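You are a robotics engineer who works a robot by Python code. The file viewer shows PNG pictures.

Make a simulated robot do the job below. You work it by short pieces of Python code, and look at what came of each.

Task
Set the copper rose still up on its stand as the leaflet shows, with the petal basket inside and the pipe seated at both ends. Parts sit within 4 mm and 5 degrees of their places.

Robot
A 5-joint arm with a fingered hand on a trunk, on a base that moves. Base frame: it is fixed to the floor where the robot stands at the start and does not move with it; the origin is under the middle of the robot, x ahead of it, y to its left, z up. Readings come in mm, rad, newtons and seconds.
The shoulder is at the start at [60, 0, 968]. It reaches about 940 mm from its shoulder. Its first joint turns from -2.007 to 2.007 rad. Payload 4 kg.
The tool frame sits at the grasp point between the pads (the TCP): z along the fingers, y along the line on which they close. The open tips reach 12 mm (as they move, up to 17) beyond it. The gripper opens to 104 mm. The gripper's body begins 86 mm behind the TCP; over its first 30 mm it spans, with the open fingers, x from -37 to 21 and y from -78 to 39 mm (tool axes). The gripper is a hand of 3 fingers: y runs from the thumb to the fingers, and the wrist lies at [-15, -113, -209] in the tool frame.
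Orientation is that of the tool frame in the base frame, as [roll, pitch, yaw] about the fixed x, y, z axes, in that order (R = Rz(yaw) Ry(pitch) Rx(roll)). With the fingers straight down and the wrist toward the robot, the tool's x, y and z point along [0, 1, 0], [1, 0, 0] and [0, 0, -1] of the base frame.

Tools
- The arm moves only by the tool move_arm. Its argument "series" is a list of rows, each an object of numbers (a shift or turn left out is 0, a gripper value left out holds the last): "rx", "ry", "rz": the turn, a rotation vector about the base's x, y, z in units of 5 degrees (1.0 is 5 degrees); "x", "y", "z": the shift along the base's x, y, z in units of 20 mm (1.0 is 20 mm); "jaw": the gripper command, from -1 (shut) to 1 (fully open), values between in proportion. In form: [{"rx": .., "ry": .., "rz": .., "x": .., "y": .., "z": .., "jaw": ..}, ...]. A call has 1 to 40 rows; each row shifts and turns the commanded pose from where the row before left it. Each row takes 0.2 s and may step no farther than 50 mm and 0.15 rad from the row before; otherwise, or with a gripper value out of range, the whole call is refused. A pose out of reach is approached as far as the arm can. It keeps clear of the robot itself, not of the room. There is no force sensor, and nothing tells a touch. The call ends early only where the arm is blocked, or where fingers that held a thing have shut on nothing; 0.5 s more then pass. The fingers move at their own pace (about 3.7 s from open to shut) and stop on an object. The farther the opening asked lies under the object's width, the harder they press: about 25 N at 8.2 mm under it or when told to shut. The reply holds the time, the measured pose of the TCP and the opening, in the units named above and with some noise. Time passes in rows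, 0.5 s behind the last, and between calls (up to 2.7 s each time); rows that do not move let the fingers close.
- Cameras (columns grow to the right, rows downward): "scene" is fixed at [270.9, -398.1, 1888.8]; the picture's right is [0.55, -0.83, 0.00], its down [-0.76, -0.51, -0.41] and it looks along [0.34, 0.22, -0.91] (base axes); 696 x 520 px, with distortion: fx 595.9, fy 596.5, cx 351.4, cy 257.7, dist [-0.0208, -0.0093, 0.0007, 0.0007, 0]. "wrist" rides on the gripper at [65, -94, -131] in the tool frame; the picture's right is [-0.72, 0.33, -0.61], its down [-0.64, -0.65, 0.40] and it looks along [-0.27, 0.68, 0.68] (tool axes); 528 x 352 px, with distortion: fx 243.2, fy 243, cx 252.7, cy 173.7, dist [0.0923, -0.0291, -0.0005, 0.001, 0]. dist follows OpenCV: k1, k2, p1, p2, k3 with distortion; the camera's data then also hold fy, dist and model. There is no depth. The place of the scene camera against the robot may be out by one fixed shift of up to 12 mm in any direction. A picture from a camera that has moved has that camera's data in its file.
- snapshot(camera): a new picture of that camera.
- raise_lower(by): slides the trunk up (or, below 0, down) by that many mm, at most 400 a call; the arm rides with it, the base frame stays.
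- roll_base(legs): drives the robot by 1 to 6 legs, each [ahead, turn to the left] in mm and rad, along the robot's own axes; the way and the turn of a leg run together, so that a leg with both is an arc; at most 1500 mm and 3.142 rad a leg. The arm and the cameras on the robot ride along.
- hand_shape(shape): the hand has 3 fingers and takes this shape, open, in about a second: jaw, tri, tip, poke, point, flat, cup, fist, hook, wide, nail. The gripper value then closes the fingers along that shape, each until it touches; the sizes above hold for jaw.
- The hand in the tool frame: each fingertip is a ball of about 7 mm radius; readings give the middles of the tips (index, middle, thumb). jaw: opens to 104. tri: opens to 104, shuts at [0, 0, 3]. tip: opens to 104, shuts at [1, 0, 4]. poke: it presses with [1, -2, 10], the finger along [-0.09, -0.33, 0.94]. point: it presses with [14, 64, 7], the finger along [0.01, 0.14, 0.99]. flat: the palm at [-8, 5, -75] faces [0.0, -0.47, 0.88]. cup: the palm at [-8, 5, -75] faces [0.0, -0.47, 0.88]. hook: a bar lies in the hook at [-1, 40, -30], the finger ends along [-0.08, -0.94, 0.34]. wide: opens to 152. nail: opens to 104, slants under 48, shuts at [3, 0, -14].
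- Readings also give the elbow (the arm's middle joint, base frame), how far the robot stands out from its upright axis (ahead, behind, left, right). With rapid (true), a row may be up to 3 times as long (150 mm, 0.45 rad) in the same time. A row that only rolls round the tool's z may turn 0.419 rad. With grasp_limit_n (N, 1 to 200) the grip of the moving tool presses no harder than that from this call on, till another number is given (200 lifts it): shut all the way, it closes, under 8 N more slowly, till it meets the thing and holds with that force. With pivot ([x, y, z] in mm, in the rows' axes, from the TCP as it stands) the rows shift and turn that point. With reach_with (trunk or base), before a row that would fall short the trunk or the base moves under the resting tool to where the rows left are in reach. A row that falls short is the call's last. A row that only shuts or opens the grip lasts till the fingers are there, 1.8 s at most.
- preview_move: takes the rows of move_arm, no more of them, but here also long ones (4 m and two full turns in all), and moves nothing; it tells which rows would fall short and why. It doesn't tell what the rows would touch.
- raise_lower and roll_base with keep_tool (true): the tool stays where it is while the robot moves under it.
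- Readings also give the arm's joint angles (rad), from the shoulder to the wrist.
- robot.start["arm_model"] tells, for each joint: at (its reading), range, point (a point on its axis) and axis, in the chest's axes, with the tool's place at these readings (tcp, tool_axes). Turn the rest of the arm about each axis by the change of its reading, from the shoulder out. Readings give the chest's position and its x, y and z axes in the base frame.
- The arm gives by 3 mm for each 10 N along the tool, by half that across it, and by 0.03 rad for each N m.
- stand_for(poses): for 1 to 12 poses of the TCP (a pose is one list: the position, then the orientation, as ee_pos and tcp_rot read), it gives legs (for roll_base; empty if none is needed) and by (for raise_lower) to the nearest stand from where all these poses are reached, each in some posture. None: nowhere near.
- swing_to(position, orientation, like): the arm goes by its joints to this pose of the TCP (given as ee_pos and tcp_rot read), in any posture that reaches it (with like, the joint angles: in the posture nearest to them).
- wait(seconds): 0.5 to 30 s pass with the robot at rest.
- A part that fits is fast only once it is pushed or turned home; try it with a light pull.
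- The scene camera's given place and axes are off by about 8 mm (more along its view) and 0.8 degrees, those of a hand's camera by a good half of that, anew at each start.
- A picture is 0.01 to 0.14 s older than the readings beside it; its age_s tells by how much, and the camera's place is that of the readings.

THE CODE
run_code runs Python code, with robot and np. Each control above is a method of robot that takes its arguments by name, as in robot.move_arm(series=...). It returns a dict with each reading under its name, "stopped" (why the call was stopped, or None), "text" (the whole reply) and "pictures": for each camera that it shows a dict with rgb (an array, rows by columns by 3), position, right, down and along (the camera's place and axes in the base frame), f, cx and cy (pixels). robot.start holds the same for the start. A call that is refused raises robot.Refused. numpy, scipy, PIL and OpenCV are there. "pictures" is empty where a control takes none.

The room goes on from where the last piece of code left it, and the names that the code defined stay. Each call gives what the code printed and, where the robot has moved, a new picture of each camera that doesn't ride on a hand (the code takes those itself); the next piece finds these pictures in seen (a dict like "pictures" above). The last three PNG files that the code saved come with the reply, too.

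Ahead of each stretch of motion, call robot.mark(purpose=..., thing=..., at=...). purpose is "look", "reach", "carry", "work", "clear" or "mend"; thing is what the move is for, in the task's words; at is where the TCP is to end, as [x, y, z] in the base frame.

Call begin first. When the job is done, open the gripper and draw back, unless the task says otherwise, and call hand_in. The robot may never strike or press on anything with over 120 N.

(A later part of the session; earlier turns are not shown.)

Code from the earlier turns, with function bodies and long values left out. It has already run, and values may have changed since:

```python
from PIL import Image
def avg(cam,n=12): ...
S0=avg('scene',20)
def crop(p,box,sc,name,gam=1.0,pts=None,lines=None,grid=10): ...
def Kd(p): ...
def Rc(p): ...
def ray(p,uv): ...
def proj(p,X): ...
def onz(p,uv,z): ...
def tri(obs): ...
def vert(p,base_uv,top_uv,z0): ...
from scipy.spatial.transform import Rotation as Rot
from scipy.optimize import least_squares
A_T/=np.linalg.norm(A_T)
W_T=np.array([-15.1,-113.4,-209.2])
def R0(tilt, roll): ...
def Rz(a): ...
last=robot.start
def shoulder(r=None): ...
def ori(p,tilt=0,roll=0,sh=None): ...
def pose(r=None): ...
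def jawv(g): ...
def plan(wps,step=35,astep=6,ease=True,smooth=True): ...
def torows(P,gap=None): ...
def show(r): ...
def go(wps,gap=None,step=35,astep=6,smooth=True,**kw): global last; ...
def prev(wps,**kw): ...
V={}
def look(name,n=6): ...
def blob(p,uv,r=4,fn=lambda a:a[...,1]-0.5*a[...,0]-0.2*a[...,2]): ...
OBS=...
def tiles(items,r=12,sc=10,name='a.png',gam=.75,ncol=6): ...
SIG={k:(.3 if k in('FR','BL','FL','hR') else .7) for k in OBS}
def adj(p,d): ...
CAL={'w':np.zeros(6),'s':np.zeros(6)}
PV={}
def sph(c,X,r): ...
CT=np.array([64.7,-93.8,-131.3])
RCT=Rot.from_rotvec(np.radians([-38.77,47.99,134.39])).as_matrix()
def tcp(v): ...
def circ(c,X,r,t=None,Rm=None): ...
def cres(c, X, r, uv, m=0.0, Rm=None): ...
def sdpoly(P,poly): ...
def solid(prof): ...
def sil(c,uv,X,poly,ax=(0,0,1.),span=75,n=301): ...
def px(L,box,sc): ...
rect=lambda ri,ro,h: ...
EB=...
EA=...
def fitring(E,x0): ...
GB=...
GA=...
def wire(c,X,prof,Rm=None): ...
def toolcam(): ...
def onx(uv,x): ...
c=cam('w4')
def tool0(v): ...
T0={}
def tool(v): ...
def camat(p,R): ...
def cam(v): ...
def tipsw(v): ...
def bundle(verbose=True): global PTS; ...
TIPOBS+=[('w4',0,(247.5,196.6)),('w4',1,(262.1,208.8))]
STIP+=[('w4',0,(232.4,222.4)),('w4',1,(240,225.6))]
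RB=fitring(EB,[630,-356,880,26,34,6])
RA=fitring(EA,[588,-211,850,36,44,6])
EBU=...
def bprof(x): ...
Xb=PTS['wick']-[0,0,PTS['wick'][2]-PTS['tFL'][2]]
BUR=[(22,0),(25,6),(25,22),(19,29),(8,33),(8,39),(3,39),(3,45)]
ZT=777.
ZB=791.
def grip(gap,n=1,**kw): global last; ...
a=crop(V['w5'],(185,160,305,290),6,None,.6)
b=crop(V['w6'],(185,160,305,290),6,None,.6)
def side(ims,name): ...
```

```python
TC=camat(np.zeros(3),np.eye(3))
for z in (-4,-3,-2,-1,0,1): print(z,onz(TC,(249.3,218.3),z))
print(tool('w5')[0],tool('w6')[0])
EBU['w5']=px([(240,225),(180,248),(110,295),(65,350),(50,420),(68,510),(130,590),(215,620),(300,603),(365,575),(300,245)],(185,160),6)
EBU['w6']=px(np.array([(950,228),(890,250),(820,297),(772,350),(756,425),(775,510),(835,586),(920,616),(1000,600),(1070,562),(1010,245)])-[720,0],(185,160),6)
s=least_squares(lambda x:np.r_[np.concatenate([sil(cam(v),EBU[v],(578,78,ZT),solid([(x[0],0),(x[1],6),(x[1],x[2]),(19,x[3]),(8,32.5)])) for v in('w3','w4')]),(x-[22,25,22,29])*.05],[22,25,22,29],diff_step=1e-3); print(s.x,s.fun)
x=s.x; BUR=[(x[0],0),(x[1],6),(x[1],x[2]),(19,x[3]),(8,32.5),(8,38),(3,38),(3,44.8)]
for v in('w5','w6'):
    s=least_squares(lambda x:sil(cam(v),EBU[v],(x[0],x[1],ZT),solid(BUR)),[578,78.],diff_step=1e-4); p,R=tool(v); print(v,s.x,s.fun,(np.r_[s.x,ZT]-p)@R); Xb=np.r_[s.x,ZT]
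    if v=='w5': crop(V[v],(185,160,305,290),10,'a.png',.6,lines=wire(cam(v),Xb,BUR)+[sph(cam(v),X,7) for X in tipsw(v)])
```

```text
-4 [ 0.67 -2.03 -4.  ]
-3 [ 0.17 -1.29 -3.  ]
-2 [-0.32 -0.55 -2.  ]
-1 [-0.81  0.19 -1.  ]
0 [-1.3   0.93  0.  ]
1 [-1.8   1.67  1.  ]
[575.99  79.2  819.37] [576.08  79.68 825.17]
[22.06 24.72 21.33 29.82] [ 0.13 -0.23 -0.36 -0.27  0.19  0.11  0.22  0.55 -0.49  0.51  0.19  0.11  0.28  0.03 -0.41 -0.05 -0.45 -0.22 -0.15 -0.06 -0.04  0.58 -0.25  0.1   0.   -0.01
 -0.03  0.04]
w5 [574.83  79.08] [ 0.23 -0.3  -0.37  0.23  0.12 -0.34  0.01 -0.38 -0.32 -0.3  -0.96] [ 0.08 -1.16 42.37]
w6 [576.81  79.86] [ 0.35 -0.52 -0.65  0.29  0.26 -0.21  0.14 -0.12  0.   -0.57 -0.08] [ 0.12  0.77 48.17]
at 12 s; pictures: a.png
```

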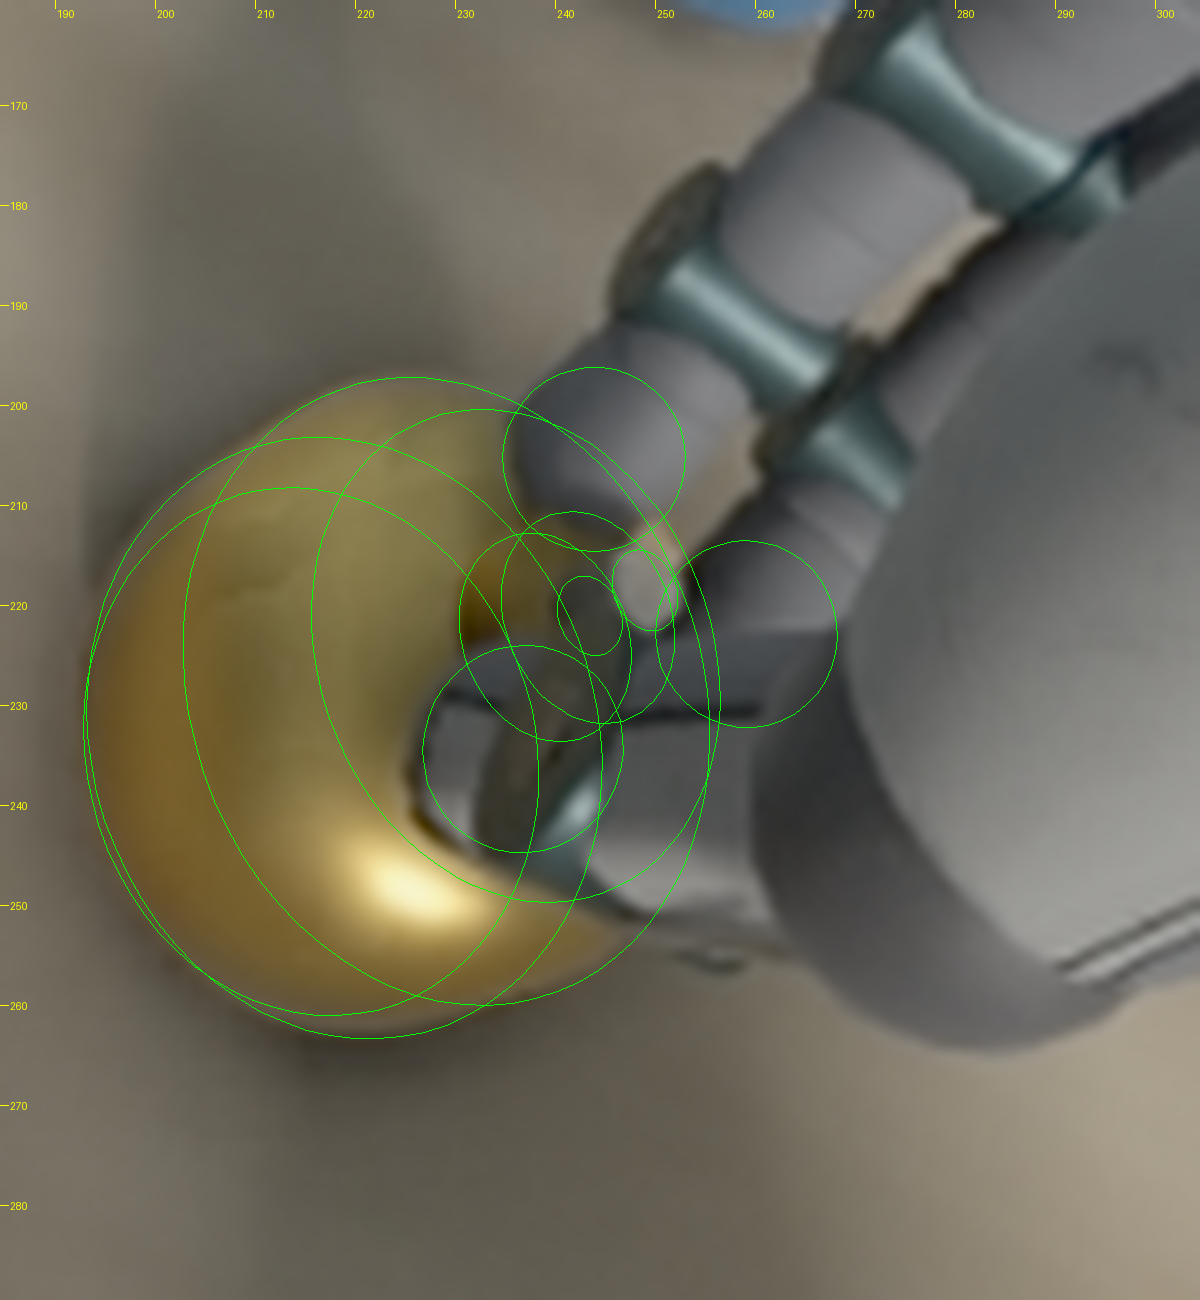

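```python
V['s6']=avg('scene',16)
def shift(pa,pb,box,mask=None,init=(0,0)):
    x0,y0,x1,y1=box; U,Vv=np.meshgrid(np.arange(x0,x1,dtype=np.float64),np.arange(y0,y1,dtype=np.float64))
    from scipy.ndimage import map_coordinates
    A=pa['rgbf'][y0:y1,x0:x1]; m=np.ones(U.shape,bool) if mask is None else mask(U,Vv)
    def f(x):
        B=np.stack([map_coordinates(pb['rgbf'][...,k],[Vv+x[1],U+x[0]],order=3) for k in range(3)],-1); return ((B*x[2]+x[3]-A)[m]).ravel()
    s=least_squares(f,[init[0],init[1],1,0],loss='soft_l1',f_scale=5); return s.x,np.sqrt(np.mean(s.fun**2))
print(shift(V['s4'],V['s6'],(226,243,252,258)))
p,R=tool('w6'); cs=cam('s0'); u0=proj(cs,(578,78,ZT+15))
for q in [(0.12,.77,48.17),(1.2,-.8,45.4),(2.3,-2.4,42.6)]: print(q,proj(cs,p+R@q+[0,0,15])-u0)
side([crop(V['s4'],(210,215,260,265),14,None,.6),crop(V['s6'],(210,215,260,265),14,None,.6,lines=[sph(cs,X,7) for X in tipsw('w6')])],'a.png'); print(last['text'])
```

```text
(array([-0.85, -0.04,  1.  ,  1.08]), np.float64(3.657550419964299))
(0.12, 0.77, 48.17) [-1.08  0.  ]
(1.2, -0.8, 45.4) [-2.17 -0.16]
(2.3, -2.4, 42.6) [-3.29 -0.32]
t: 12.1
ee_pos: [575.7, 78.9, 824.9]
tcp_rot: [-3.14, 0.001, 1.695]
finger_gap: 7.1
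shape: jaw
fingertips: [[5.3, 7.1, 3.0], [-11.5, 3.7, 3.2], [1.4, -9.6, 2.9]]
joint angles: [-0.124, 0.335, 0.0, 2.087, 0.0, 0.072, -0.002]
elbow: [206.2, 19.2, 1274.8]
joints allow a turn about the tool's z of: [0.0, 0.0]
trunk travel left (down, up): [-481.0, 509.0]
robot x, y, heading: [-0.7, -0.4, 0.002]
stands out: [624.0, 286.0, 326.0, 326.0]
chest position: [0.3, 0.3, 967.1]
chest axes: [[1.0, -0.0001, 0.0003], [0.0001, 1.0, 0.0], [-0.0003, 0.0, 1.0]]
at 12 s; pictures: a.png
```

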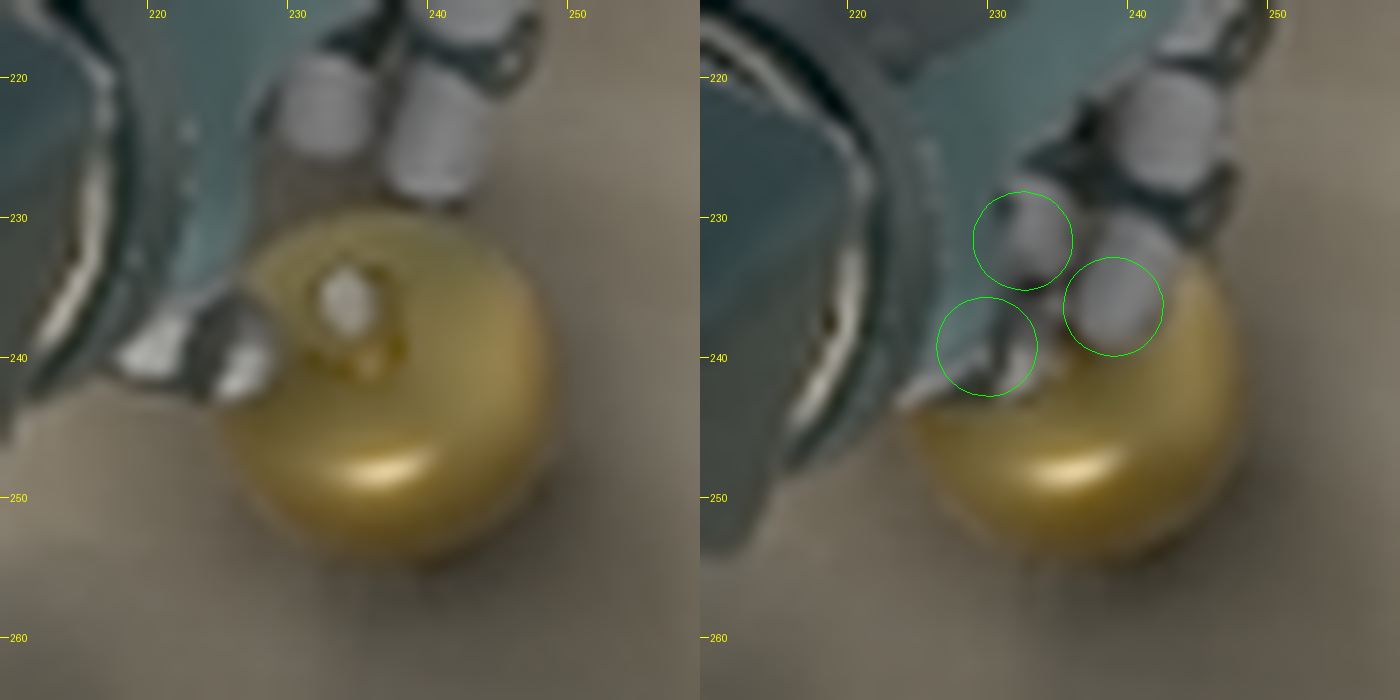

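```python
robot.mark(purpose='mend',thing='burner',at=[577.5,81,816])
grip(22)
go([(577.6,81.2,815.5)],step=6); look('w7')
grip(0,grasp_limit_n=8); look('w8')
side([crop(V[v],(185,160,305,290),6,None,.6) for v in('w7','w8')],'a.png'); print(tool('w7')[0],tool('w8')[0])
```

```text
stop: None t 13.3 pos [575.6  79.2 823.3] err [-1.4 -0.6 -1.7] rot err deg [-0.08  0.14  0.05] gap 21.7 tips [[6.2, 17.6, 4.0], [-11.1, 18.5, 4.2], [-0.2, -19.5, 3.6]] q [-0.124, 0.339, 0.0, 2.087, 0.0, 0.072, -0.002] chest [0.5, 0.4, 967.1] base [-0.7, -0.4, 0.002]
stop: None t 14.4 pos [576.9  81.5 819. ] err [-0.7  0.3  3.5] rot err deg [ 0.1  -0.31 -0.03] gap 22.2 tips [[6.2, 17.6, 4.0], [-10.7, 17.3, 3.0], [-0.2, -19.5, 3.6]] q [-0.126, 0.353, 0.0, 2.089, 0.0, 0.049, 0.0] chest [0.1, 0.3, 967.2] base [-0.7, -0.4, 0.002]
stop: None t 16.3 pos [577.2  81.2 819.9] err [-0.4  0.   4.4] rot err deg [ 0.06 -0.49 -0.03] gap 6.5 tips [[6.5, 6.1, 4.8], [-11.2, 3.7, 3.4], [-0.2, -19.5, 3.6]] q [-0.127, 0.349, 0.0, 2.089, 0.0, 0.051, 0.002] chest [-0.1, -1.3, 967.4] base [-0.8, -0.4, 0.002]
[577.38  81.06 819.25] [577.36  80.95 820.82]
at 16 s; pictures: scene, a.png
```

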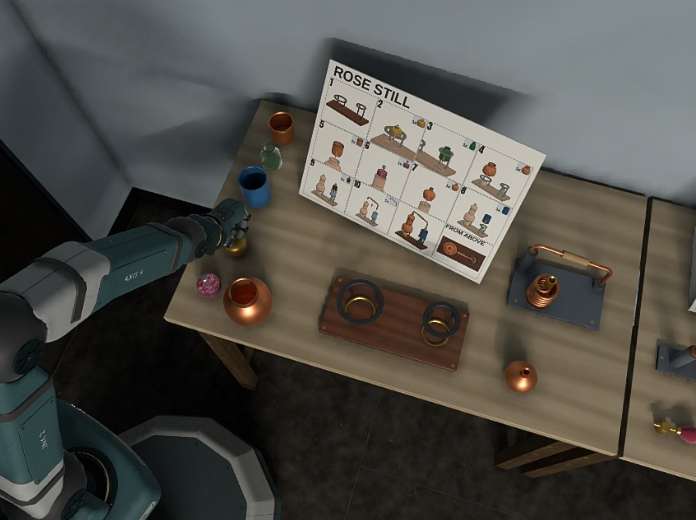

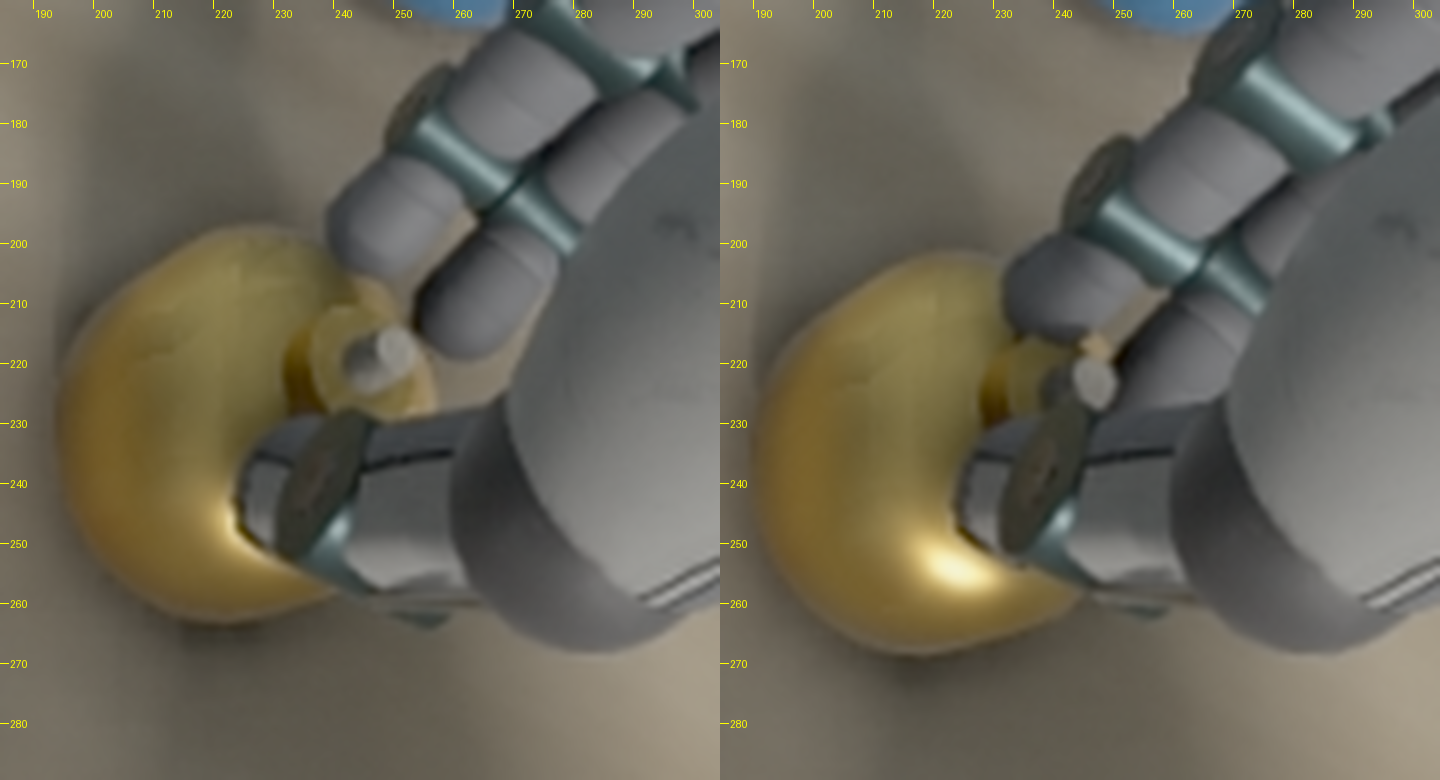

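```python
robot.mark(purpose='carry',thing='burner',at=[589,-211,835])
go([(577.6,81.2,827)],step=5); look('w9')
side([crop(V[v],(185,160,305,290),6,None,.6) for v in('w8','w9')],'a.png'); print(tool('w9')[0]); print(shift(V['w8'],V['w9'],(188,215,222,272)))
```

```text
stop: None t 17.6 pos [576.6  83.2 825.7] err [-1.   2.  -1.3] rot err deg [ 0.13 -0.13 -0.03] gap 2.7 tips [[5.6, -2.7, 3.0], [-11.0, 5.0, 2.8], [1.6, -13.0, 2.1]] q [-0.129, 0.333, 0.0, 2.086, 0.0, 0.077, 0.002] chest [-0.6, 0.4, 968.0] base [-0.7, -0.4, 0.002]
[576.72  82.57 826.54]
(array([0.68, 2.8 , 0.99, 1.69]), np.float64(3.293084175568213))
at 18 s; pictures: scene, a.png
```

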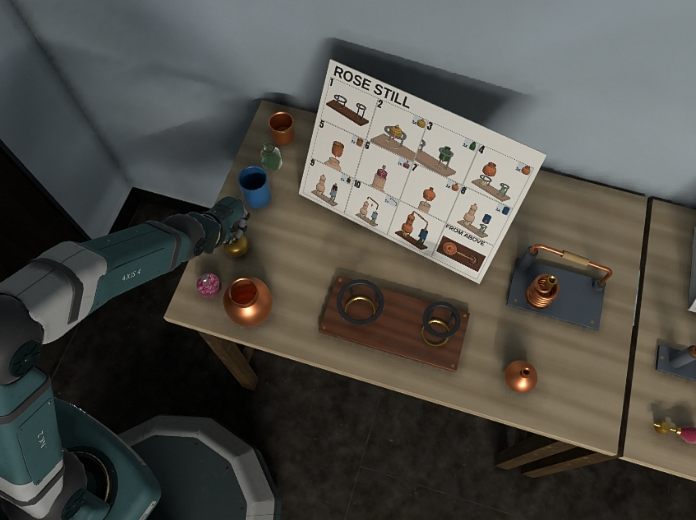

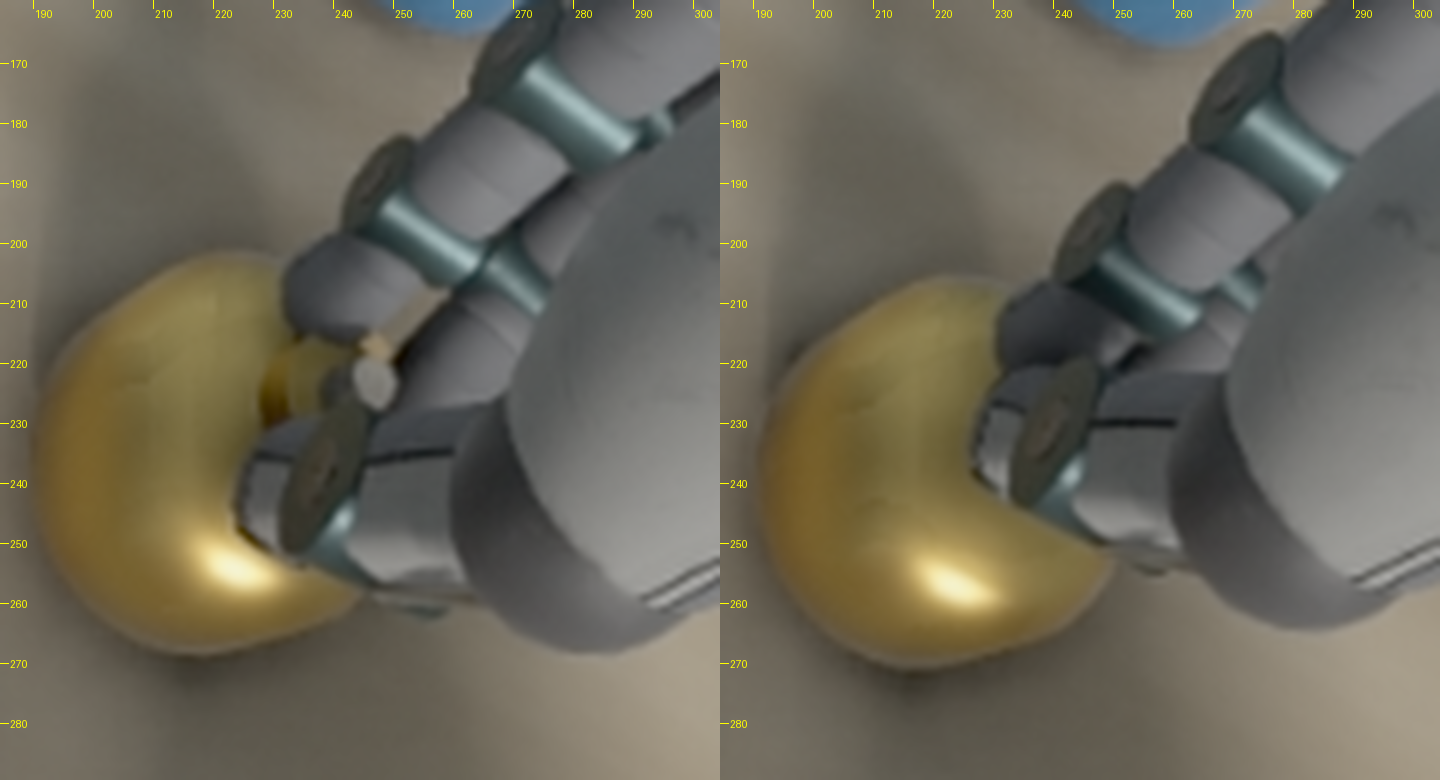

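```python
TC=camat(np.zeros(3),np.eye(3))
for n,uv,x in [('DIP',(255.5,174.5),14.5),('PIP',(276.3,153.3),14.5),('MCP',(326,143),3),('IP',(234.5,245.3),9),('tMCP',(280,251),0),('oDIP',(266.5,155.5),14.5),('oPIP',(282,147),14.5),('oIP',(220,276),9),('otMCP',(277,253),0),('thenar',(315,210),0),('tbase',(350,190),0)]: print(n,onx(uv,x))
A=RA[:2].copy(); B=RB[:2].copy(); U=(B-A)/np.linalg.norm(B-A); N=np.array([-U[1],U[0]]); print(A,B,np.linalg.norm(B-A),U,N)
for G,x0 in((GA,[589,-211,794,28]),(GB,[630,-356,794,25])):
    s=least_squares(lambda x:np.concatenate([cres(cam(v),x[:3],x[3],G[v]) for v in G]),x0,diff_step=1e-4); print('gold',s.x)
for k in('FL','FR','BL','cFL'): print(k,(PTS[k][:2]-A)@U,(PTS[k][:2]-A)@N)
LEGS=[onz(cam('w1'),(45.3,111),ZB),onz(cam('w2'),(212.3,159.5),ZB),onz(cam('w1'),(162,118.5),ZB),onz(cam('w1'),(189.5,118),ZB)]
print([((l[:2]-A)@U,(l[:2]-A)@N) for l in LEGS], tri([(cam('w1'),(45.3,111)),(cam('w2'),(243.3,164.7))]))
EBU['w9']=px(np.array([(960,275),(890,297),(830,335),(775,400),(757,480),(775,560),(835,640),(920,670),(1000,655),(1075,615),(1112,560)])-[720,0],(185,160),6)
s=least_squares(lambda x:sil(cam('w9'),EBU['w9'],(x[0],x[1],ZT),solid(BUR)),[578,78.],diff_step=1e-4); print('burner',s.x,s.fun); Xb=np.r_[s.x,ZT]
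def seg(a,b,ra,rb,n=5): return [np.r_[np.array(a)*(1-t)+np.array(b)*t,ra*(1-t)+rb*t] for t in np.linspace(0,1,n)]
def hand(gap,mid=True):
    t=(gap-30)/74; L=lambda a,b:np.array(a)*(1-t)+np.array(b)*t; H={}
    for nm,x in(('index',6),('middle',-11)):
        if nm=='middle' and not mid: H[nm]=seg((x,32,-70),(x,20,-30),9,9); continue
        tip=L((x,22,3.8),(x,59,3.5)); dip=L((x,28.5,-11.5),(x,50,-12)); pip=L((x,41,-31),(x,47,-33)); mcp=np.array((x,32,-70))
        H[nm]=seg(tip,dip,7.2,8)+seg(dip,pip,8,8.7)+seg(pip,mcp,8.7,11)
    tip=L((0,-23,2.8),(0,-60,2)); ip=L((0,-32,-17),(0,-52,-16)); m=L((0,-37,-48),(0,-39,-46))
    H['thumb']=seg(tip,ip,7.5,9.5)+seg(ip,m,9.5,12); H['thenar']=seg((0,-30,-54),(0,-14,-85),16,18)
    H['palm']=seg((5,22,-82),(5,-25,-110),17,17)+seg((-14,22,-82),(-20,-25,-110),17,17)
    H['wrist']=seg(W_T+A_T*105,W_T,35,45); H['camera']=[np.r_[CT+[4,-10,-10],22]]
    return {k:np.array(v) for k,v in H.items()}
def rev(X,poly): 
    X=np.array(X,float); return lambda P:sdpoly(np.c_[np.linalg.norm(P[:,:2]-X[:2],axis=1),P[:,2]-X[2]],poly)
def cyl(X,r,h): return rev(X,solid([(r,0),(r,h)]))
def box(c,M,h):
    def f(P):
        q=np.abs((P-c)@M)-h; return np.linalg.norm(np.maximum(q,0),axis=1)+np.minimum(q.max(1),0)
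    return f
M3=np.array([np.r_[U,0],np.r_[N,0],[0,0,1]]).T
lt=tri([(cam('s0'),(330.8,82.5)),(cam('w3'),(397.5,5.5)),(cam('w4'),(481.5,15))]); print(lt)
lu=PTS['lBR']-PTS['lBL']; lw=np.linalg.norm(lu); lu/=lw; lv=lt[0]-PTS['lBL']; lv-=lu*(lv@lu); lv/=np.linalg.norm(lv); print(lw,lv)
OB={'table':lambda P:np.hypot(np.maximum(P[:,2]-ZT,0),np.maximum(-(P[:,:2]-A)@N-120,0)),'board':box(np.r_[A+U*75,784],M3,np.array([134,60,7])),
'ringA':rev(RA[:3],rect(36,44,7)),'ringB':rev(RB[:3],rect(25.4,33.5,7)),'goldA':rev(np.r_[A,796],rect(25.5,29.5,5)),'goldB':rev(np.r_[B,796],rect(22.5,26.5,5)),
'leaflet':box(PTS['lBL']+lu*lw/2+lv*150,np.array([lu,lv,np.cross(lu,lv)]).T,np.array([lw/2,150,3]))}
for i,l in enumerate(LEGS): OB['leg%d'%i]=cyl(l,3.5,55 if i<2 else 85)
def clear(p,tilt,roll,gap,mid=True,ob=None,k=4,sh=None):
    R=ori(p,tilt,roll,sh); o=[]
    for hn,S_ in hand(gap,mid).items():
        P=np.array(p)+S_[:,:3]@R.T
        for on,f in (ob or OB).items(): o.append((round(float((f(P)-S_[:,3]).min()),1),hn,on))
    return sorted(o)[:k]
def sidegrip(theta,bank=0):
    s=least_squares(lambda x:[R0(*x)[2,1]-np.sin(np.radians(bank)),R0(*x)[2,2]+np.sin(np.radians(theta))],[30,70.]); return s.x
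for th in(15,20,25,30,35):
    tr=sidegrip(th); p=np.r_[A,ZB+17]; R=ori(p,*tr); print(th,tr,'x',R[:,0],'zaz',np.degrees(np.arctan2(R[1,2],R[0,2])))
    for u,n,dz,g in[(70,-32,0,62),(45,-21,7,47),(25,-12,5,47),(0,0,5,47),(0,0,0,58)]:
        c=np.r_[A+U*u+N*n,ZB+17+dz]; p=c-ori(c,*tr)@[3,0,2]; print('   ',u,n,clear(p,*tr,g,False))
print(clear(np.r_[A+U*70-N*32,ZB+19],0,0,62))
```

```text
DIP [ 14.5   28.16 -11.47]
PIP [ 14.5   41.45 -29.87]
MCP [  3.    36.48 -67.1 ]
IP [  9.   -33.41 -17.22]
tMCP [  0.   -38.2  -48.42]
oDIP [ 14.5   50.29 -14.61]
oPIP [ 14.5   45.91 -34.45]
oIP [  9.   -51.99 -16.23]
otMCP [  0.   -38.92 -46.52]
thenar [  0.   -18.65 -66.54]
tbase [  0.   -14.1  -85.64]
[ 588.71 -211.25] [ 629.79 -355.75] 150.23135312189504 [ 0.27 -0.96] [0.96 0.27]
gold [ 588.74 -211.52  793.34   27.33]
gold [ 629.66 -356.07  793.41   24.22]
FL -56.06982309100906 -51.66633407664322
FR 195.90211940749177 -51.396851519218636
BL -56.25082533596795 50.53093854456089
cFL -64.5843571328602 -59.571605722795866
[(np.float64(25.754400662596417), np.float64(31.070601399035287)), (np.float64(-25.99820022738764), np.float64(31.6632878919832)), (np.float64(131.04547844714006), np.float64(23.15834332633899)), (np.float64(169.94632055847836), np.float64(23.617274296329377))] (array([ 625.32, -227.48,  791.83]), [array([-0. , -0.2]), array([-0. ,  0.1])])
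burner [573.08  78.13] [ 0.27 -0.27 -0.4  -0.04  0.14 -0.25  0.18 -0.    0.1  -0.33 -0.32]
(array([ 870.32,   36.98, 1013.15]), [array([-1.1, -1. ]), array([ 2.6, -2.5]), array([-4.5,  6. ])])
422.36205789605606 [0.48 0.03 0.88]
15 [41.07 80.84] x [0.25 0.06 0.97] zaz 12.423068078715355
    70 -32 [(6.2, 'middle', 'board'), (6.5, 'thumb', 'board'), (6.6, 'thumb', 'goldA'), (12.3, 'index', 'board')]
    45 -21 [(8.9, 'thumb', 'goldA'), (9.8, 'middle', 'board'), (10.9, 'thumb', 'ringA'), (13.4, 'thumb', 'board')]
    25 -12 [(7.8, 'middle', 'board'), (8.7, 'thumb', 'goldA'), (10.6, 'thenar', 'ringA'), (11.0, 'thumb', 'ringA')]
    0 0 [(6.6, 'thumb', 'goldA'), (6.7, 'middle', 'goldA'), (7.8, 'middle', 'board'), (9.4, 'thenar', 'ringA')]
    0 0 [(2.8, 'middle', 'board'), (3.4, 'middle', 'goldA'), (4.2, 'thumb', 'goldA'), (6.5, 'thumb', 'board')]
20 [37.15 77.65] x [0.33 0.08 0.94] zaz 13.144282012858287
    70 -32 [(6.5, 'thumb', 'board'), (6.9, 'thumb', 'goldA'), (8.7, 'middle', 'board'), (12.0, 'index', 'board')]
    45 -21 [(8.0, 'thumb', 'ringA'), (8.8, 'thumb', 'goldA'), (12.7, 'thenar', 'ringA'), (12.8, 'middle', 'board')]
    25 -12 [(7.0, 'thenar', 'ringA'), (7.5, 'thumb', 'ringA'), (9.4, 'thumb', 'goldA'), (10.8, 'middle', 'board')]
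    0 0 [(5.5, 'thenar', 'ringA'), (6.6, 'thumb', 'goldA'), (7.3, 'index', 'ringA'), (9.2, 'middle', 'goldA')]
    0 0 [(4.2, 'thumb', 'goldA'), (5.5, 'middle', 'goldA'), (5.8, 'middle', 'board'), (6.5, 'thumb', 'board')]
25 [33.28 74.33] x [0.41 0.1  0.91] zaz 14.12396073607333
    70 -32 [(6.6, 'thumb', 'board'), (7.3, 'thumb', 'goldA'), (11.3, 'middle', 'board'), (11.8, 'index', 'board')]
    45 -21 [(5.3, 'thumb', 'ringA'), (8.8, 'thumb', 'goldA'), (10.5, 'thenar', 'ringA'), (13.5, 'thumb', 'board')]
    25 -12 [(3.8, 'thenar', 'ringA'), (4.0, 'thumb', 'ringA'), (10.1, 'thumb', 'goldA'), (11.5, 'thumb', 'board')]
    0 0 [(1.9, 'thenar', 'ringA'), (4.2, 'index', 'ringA'), (5.8, 'thumb', 'ringA'), (6.7, 'thumb', 'goldA')]
    0 0 [(4.3, 'thumb', 'goldA'), (4.7, 'thenar', 'ringA'), (6.6, 'thumb', 'board'), (7.7, 'middle', 'goldA')]
30 [29.47 70.84] x [0.48 0.13 0.87] zaz 15.385910346348256
    70 -32 [(6.7, 'thumb', 'board'), (7.8, 'thumb', 'goldA'), (11.6, 'index', 'board'), (13.8, 'middle', 'board')]
    45 -21 [(2.6, 'thumb', 'ringA'), (8.7, 'thumb', 'goldA'), (8.8, 'thenar', 'ringA'), (13.6, 'thumb', 'board')]
    25 -12 [(0.6, 'thumb', 'ringA'), (1.0, 'thenar', 'ringA'), (10.5, 'thumb', 'goldA'), (11.6, 'thumb', 'board')]
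    0 0 [(-1.3, 'thenar', 'ringA'), (1.4, 'index', 'ringA'), (2.6, 'thumb', 'ringA'), (6.7, 'thumb', 'goldA')]
    0 0 [(0.7, 'thenar', 'ringA'), (4.3, 'thumb', 'goldA'), (4.8, 'index', 'ringA'), (6.5, 'thumb', 'ringA')]
35 [25.74 67.15] x [0.55 0.17 0.82] zaz 16.96064344851667
    70 -32 [(6.8, 'thumb', 'board'), (8.5, 'thumb', 'goldA'), (11.3, 'index', 'board'), (15.0, 'thumb', 'ringA')]
    45 -21 [(0.1, 'thumb', 'ringA'), (7.5, 'thenar', 'ringA'), (8.7, 'thumb', 'goldA'), (13.7, 'thumb', 'board')]
    25 -12 [(-2.6, 'thumb', 'ringA'), (-1.0, 'thenar', 'ringA'), (10.6, 'thumb', 'goldA'), (11.7, 'thumb', 'board')]
    0 0 [(-3.7, 'thenar', 'ringA'), (-1.0, 'index', 'ringA'), (-0.6, 'thumb', 'ringA'), (6.8, 'thumb', 'goldA')]
    0 0 [(-3.0, 'thenar', 'ringA'), (1.7, 'index', 'ringA'), (2.9, 'thumb', 'ringA'), (4.4, 'thumb', 'goldA')]
[(6.1, 'middle', 'ringB'), (8.1, 'index', 'board'), (8.1, 'middle', 'board'), (9.0, 'thumb', 'board')]
at 18 s; pictures: none, as the robot has not moved
```

```python
ZB=791.4
robot.mark(purpose='mend',thing='burner',at=[573,80,796])
grip(64)
go([(573.3,80,796)],step=15)
grip(0,grasp_limit_n=12); look('w10')
robot.mark(purpose='carry',thing='burner',at=[*(A+U*68-N*33),811])
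go([(573.3,80,808)],step=12); look('w11')
side([crop(V[v],(185,150,315,290),6,None,.6) for v in('w10','w11')],'a.png'); print(tool('w10')[0],tool('w11')[0]); print(shift(V['w10'],V['w11'],(205,200,235,250)))
```

```text
stop: None t 19.0 pos [576.7  83.1 825.6] err [-0.9  1.9 -1.4] rot err deg [ 0.12 -0.02 -0.03] gap 63.3 tips [[6.4, 39.0, 4.0], [-10.8, 38.5, 3.5], [-0.3, -39.7, 3.4]] q [-0.129, 0.333, 0.0, 2.084, 0.0, 0.079, 0.002] chest [-0.6, 0.4, 968.0] base [-0.7, -0.4, 0.002]
stop: None t 20.1 pos [573.5  80.4 796.2] err [0.2 0.4 0.2] rot err deg [ 0.08 -0.14 -0.02] gap 63.2 tips [[6.4, 39.0, 4.0], [-10.8, 38.5, 3.5], [-0.3, -39.7, 3.4]] q [-0.126, 0.393, 0.0, 2.112, 0.0, -0.007, 0.0] chest [-0.5, 0.4, 968.0] base [-0.7, -0.4, 0.002]
stop: None t 21.7 pos [573.4  80.4 796. ] err [0.1 0.4 0. ] rot err deg [ 0.06 -0.03 -0.02] gap 42.3 tips [[5.7, 26.7, 4.0], [-11.4, 28.3, 3.9], [0.4, -30.2, 3.3]] q [-0.126, 0.393, 0.0, 2.112, 0.0, -0.007, 0.0] chest [-0.5, 0.4, 968.0] base [-0.7, -0.4, 0.002]
stop: None t 22.4 pos [573.9  79.8 808.3] err [ 0.6 -0.2  0.3] rot err deg [ 0.08 -0.14 -0.02] gap 41.5 tips [[5.7, 26.7, 4.0], [-11.1, 27.5, 3.7], [0.4, -30.2, 3.3]] q [-0.126, 0.365, 0.0, 2.105, 0.0, 0.026, 0.0] chest [-0.4, 0.4, 968.0] base [-0.7, -0.4, 0.002]
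[572.64  80.06 795.69] [573.65  80.21 808.21]
(array([-1.61,  0.24,  1.01, -2.04]), np.float64(5.10105531595443))
at 22 s; pictures: scene, a.png
```

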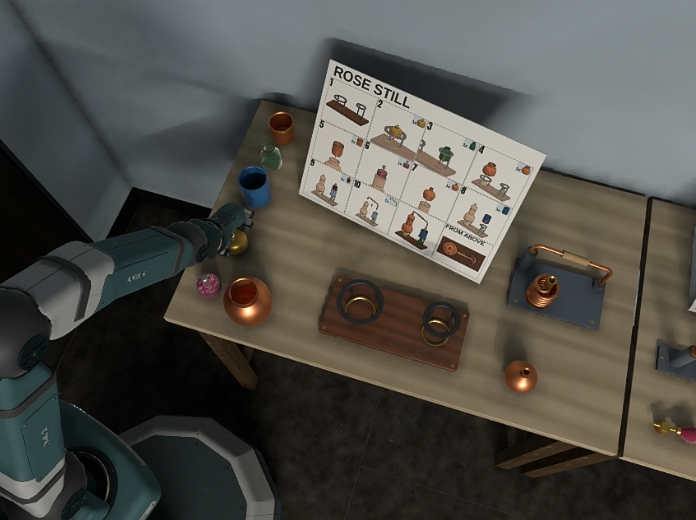

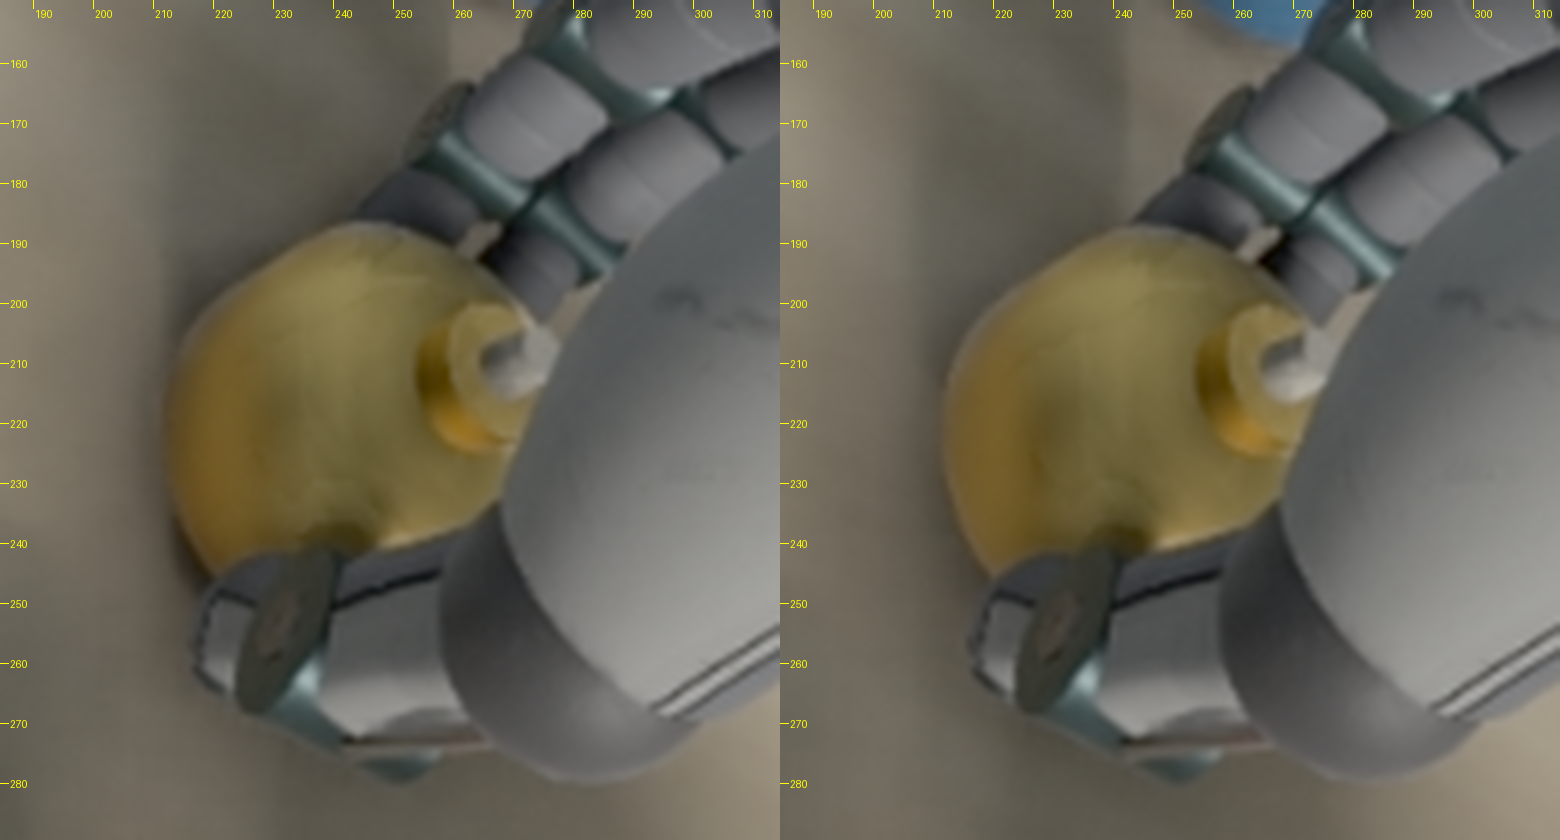

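```python
def at(X,off,tilt=0,roll=0):
    p=np.array(X,float)
    for i in range(4): p=np.array(X,float)-ori(p,tilt,roll)@np.array(off,float)
    return p
SP=np.r_[A+U*68-N*33,ZB]; p=at(SP,(0,-1,19.3)); print(p)
go([(574,70,865),(578,-20,892),(578,-220,895),p+[0,0,72]]); look('w12'); V['s12']=avg('scene',6)
c=cam('w12'); t,R=tool('w12')
crop(V['w12'],(0,0,528,352),3,'a.png',.7,grid=20,pts=[proj(c,X) for X in PTS.values()],lines=wire(c,t+R@[0,-1,19.3],BUR)+[circ(c,RA[:3],44),circ(c,RA[:3],36),circ(c,np.r_[A,793.4],27.3),circ(c,SP,22)])
```

```text
[ 576.42 -286.19  810.7 ]
stop: None t 25.6 pos [ 578.  -288.6  881. ] err [ 1.58 -2.41 -1.7 ] rot err deg [-0.33 -0.11  0.22] gap 39.9 tips [[5.7, 26.7, 4.0], [-11.1, 27.5, 3.7], [-1.3, -29.9, 3.3]] q [0.534, 0.4, 0.0, 1.791, 0.0, 0.302, -0.005] chest [-0.6, 0.3, 968.0] base [-0.7, -0.4, 0.002]
at 26 s; pictures: scene, a.png
```

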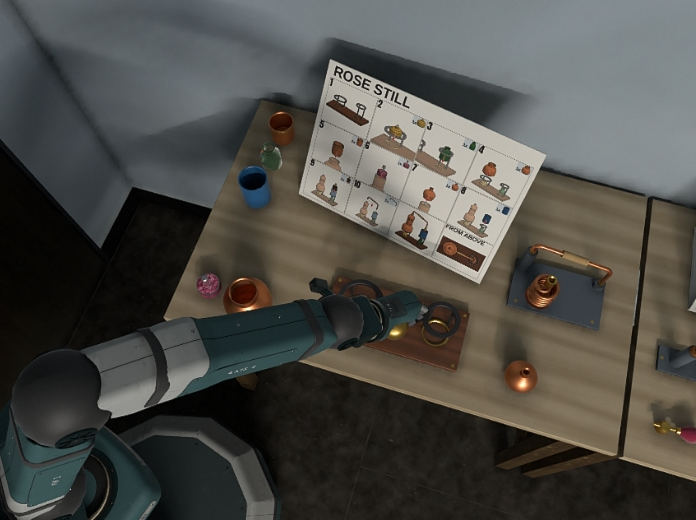

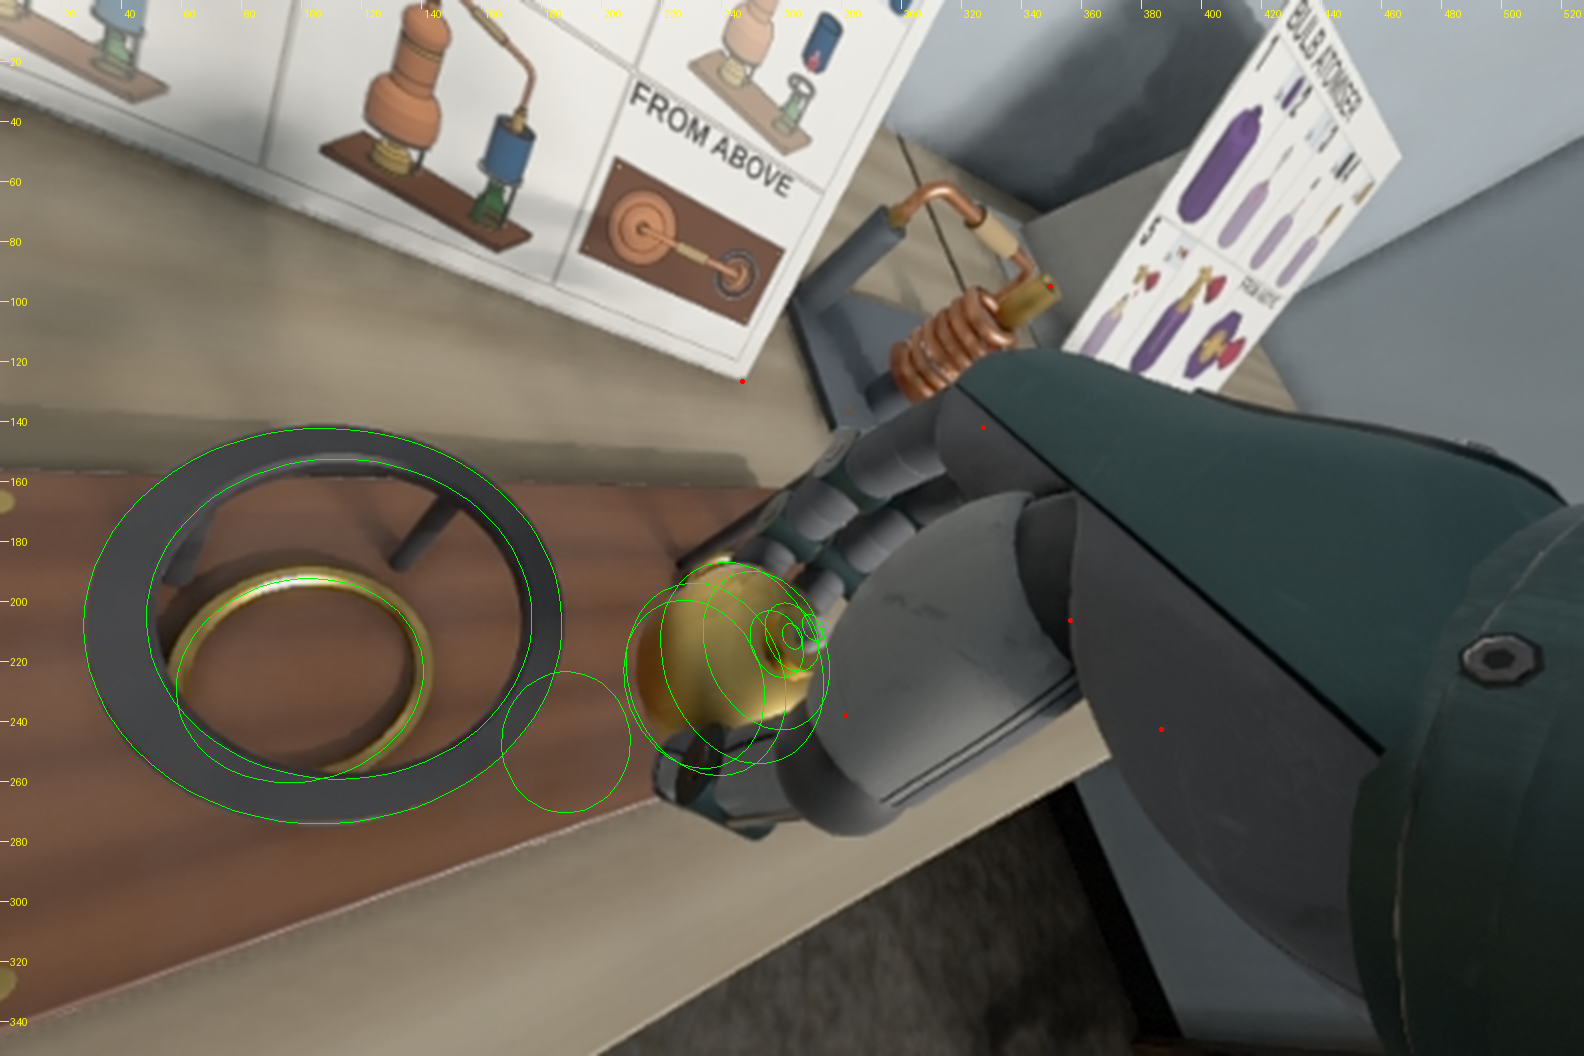

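```python
p=at(SP,(-1.5,-1,19.0))
go([p+[0,0,12]],step=22); go([p],step=6); look('w13')
robot.mark(purpose='clear',thing='burner',at=[540,-295,870])
grip(60); look('w14')
TR20=sidegrip(20)
OB['pot']=cyl((481,-27,ZT),46,88); OB['dome']=cyl((638.3,-528.9,ZT),31,67)
ob=dict(OB,burner=rev(SP,solid(BUR)))
def check(wps,gap,mid=True,ob=None,**kw):
    P=plan(wps,step=8,astep=2,**kw); o=sorted([(clear(q[:3],q[3],q[4],gap,mid,ob,1)[0],np.round(q).tolist()) for q in P]); seen_=set()
    for a,b in o:
        if a[1:] not in seen_ and len(seen_)<5: seen_.add(a[1:]); print(a,b)
mid=np.r_[SP[:2]-N*42,868]
wps=[np.r_[p+[0,0,40],3,6],np.r_[SP[:2]-N*15,868,TR20*.4],np.r_[mid,TR20*.85]]
check(wps,60,ob=ob); print(clear(mid,*TR20*.85,104,ob=ob)); prev(wps,astep=8)
c=cam('w14'); crop(V['w14'],(60,60,330,300),5,'a.png',.7,lines=wire(c,SP,BUR)+[circ(c,RA[:3],44),circ(c,RA[:3]-[0,0,7],44),circ(c,np.r_[A,793.4],27.3)])
```

```text
stop: None t 27.0 pos [ 576.  -287.3  819.3] err [-1.18 -2.41 -3.1 ] rot err deg [-0.28 -0.14 -0.04] gap 39.3 tips [[5.7, 26.0, 4.1], [-11.1, 27.5, 3.7], [-1.3, -30.7, 3.5]] q [0.532, 0.497, 0.0, 1.841, 0.0, 0.154, -0.003] chest [-0.5, 0.4, 968.0] base [-0.6, -0.4, 0.002]
stop: None t 28.1 pos [ 576.3 -285.7  809.3] err [-0.88 -0.81 -1.1 ] rot err deg [-0.28 -0.14  0.07] gap 39.3 tips [[5.7, 26.0, 4.1], [-11.1, 27.5, 3.7], [-1.3, -30.7, 3.5]] q [0.531, 0.517, 0.0, 1.847, 0.0, 0.129, -0.002] chest [-0.5, 0.3, 968.0] base [-0.7, -0.4, 0.002]
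stop: None t 29.2 pos [ 576.3 -285.7  809.7] err [-0.88 -0.81 -0.7 ] rot err deg [-0.28 -0.14  0.07] gap 63.1 tips [[6.3, 37.2, 3.9], [-12.2, 36.8, 3.9], [0.5, -39.3, 2.9]] q [0.531, 0.517, 0.0, 1.847, 0.0, 0.129, -0.002] chest [-0.6, 0.3, 968.0] base [-0.7, -0.4, 0.002]
(2.1, 'middle', 'ringB') [577.0, -285.0, 846.0, 2.0, 5.0]
(4.8, 'thumb', 'burner') [577.0, -285.0, 815.0, 0.0, 0.0]
(14.3, 'index', 'ringB') [569.0, -287.0, 865.0, 10.0, 21.0]
(16.6, 'thumb', 'ringA') [562.0, -289.0, 868.0, 14.0, 30.0]
[(17.0, 'thumb', 'ringA'), (40.7, 'index', 'ringB'), (50.4, 'middle', 'ringB'), (55.1, 'thumb', 'burner')]
11 every row is in reach
fingertips at the last pose, as now bent (base frame): [[545.0, -333.0, 873.0], [537.0, -335.0, 859.0], [532.0, -258.0, 862.0]]
at 29 s; pictures: scene, a.png
```

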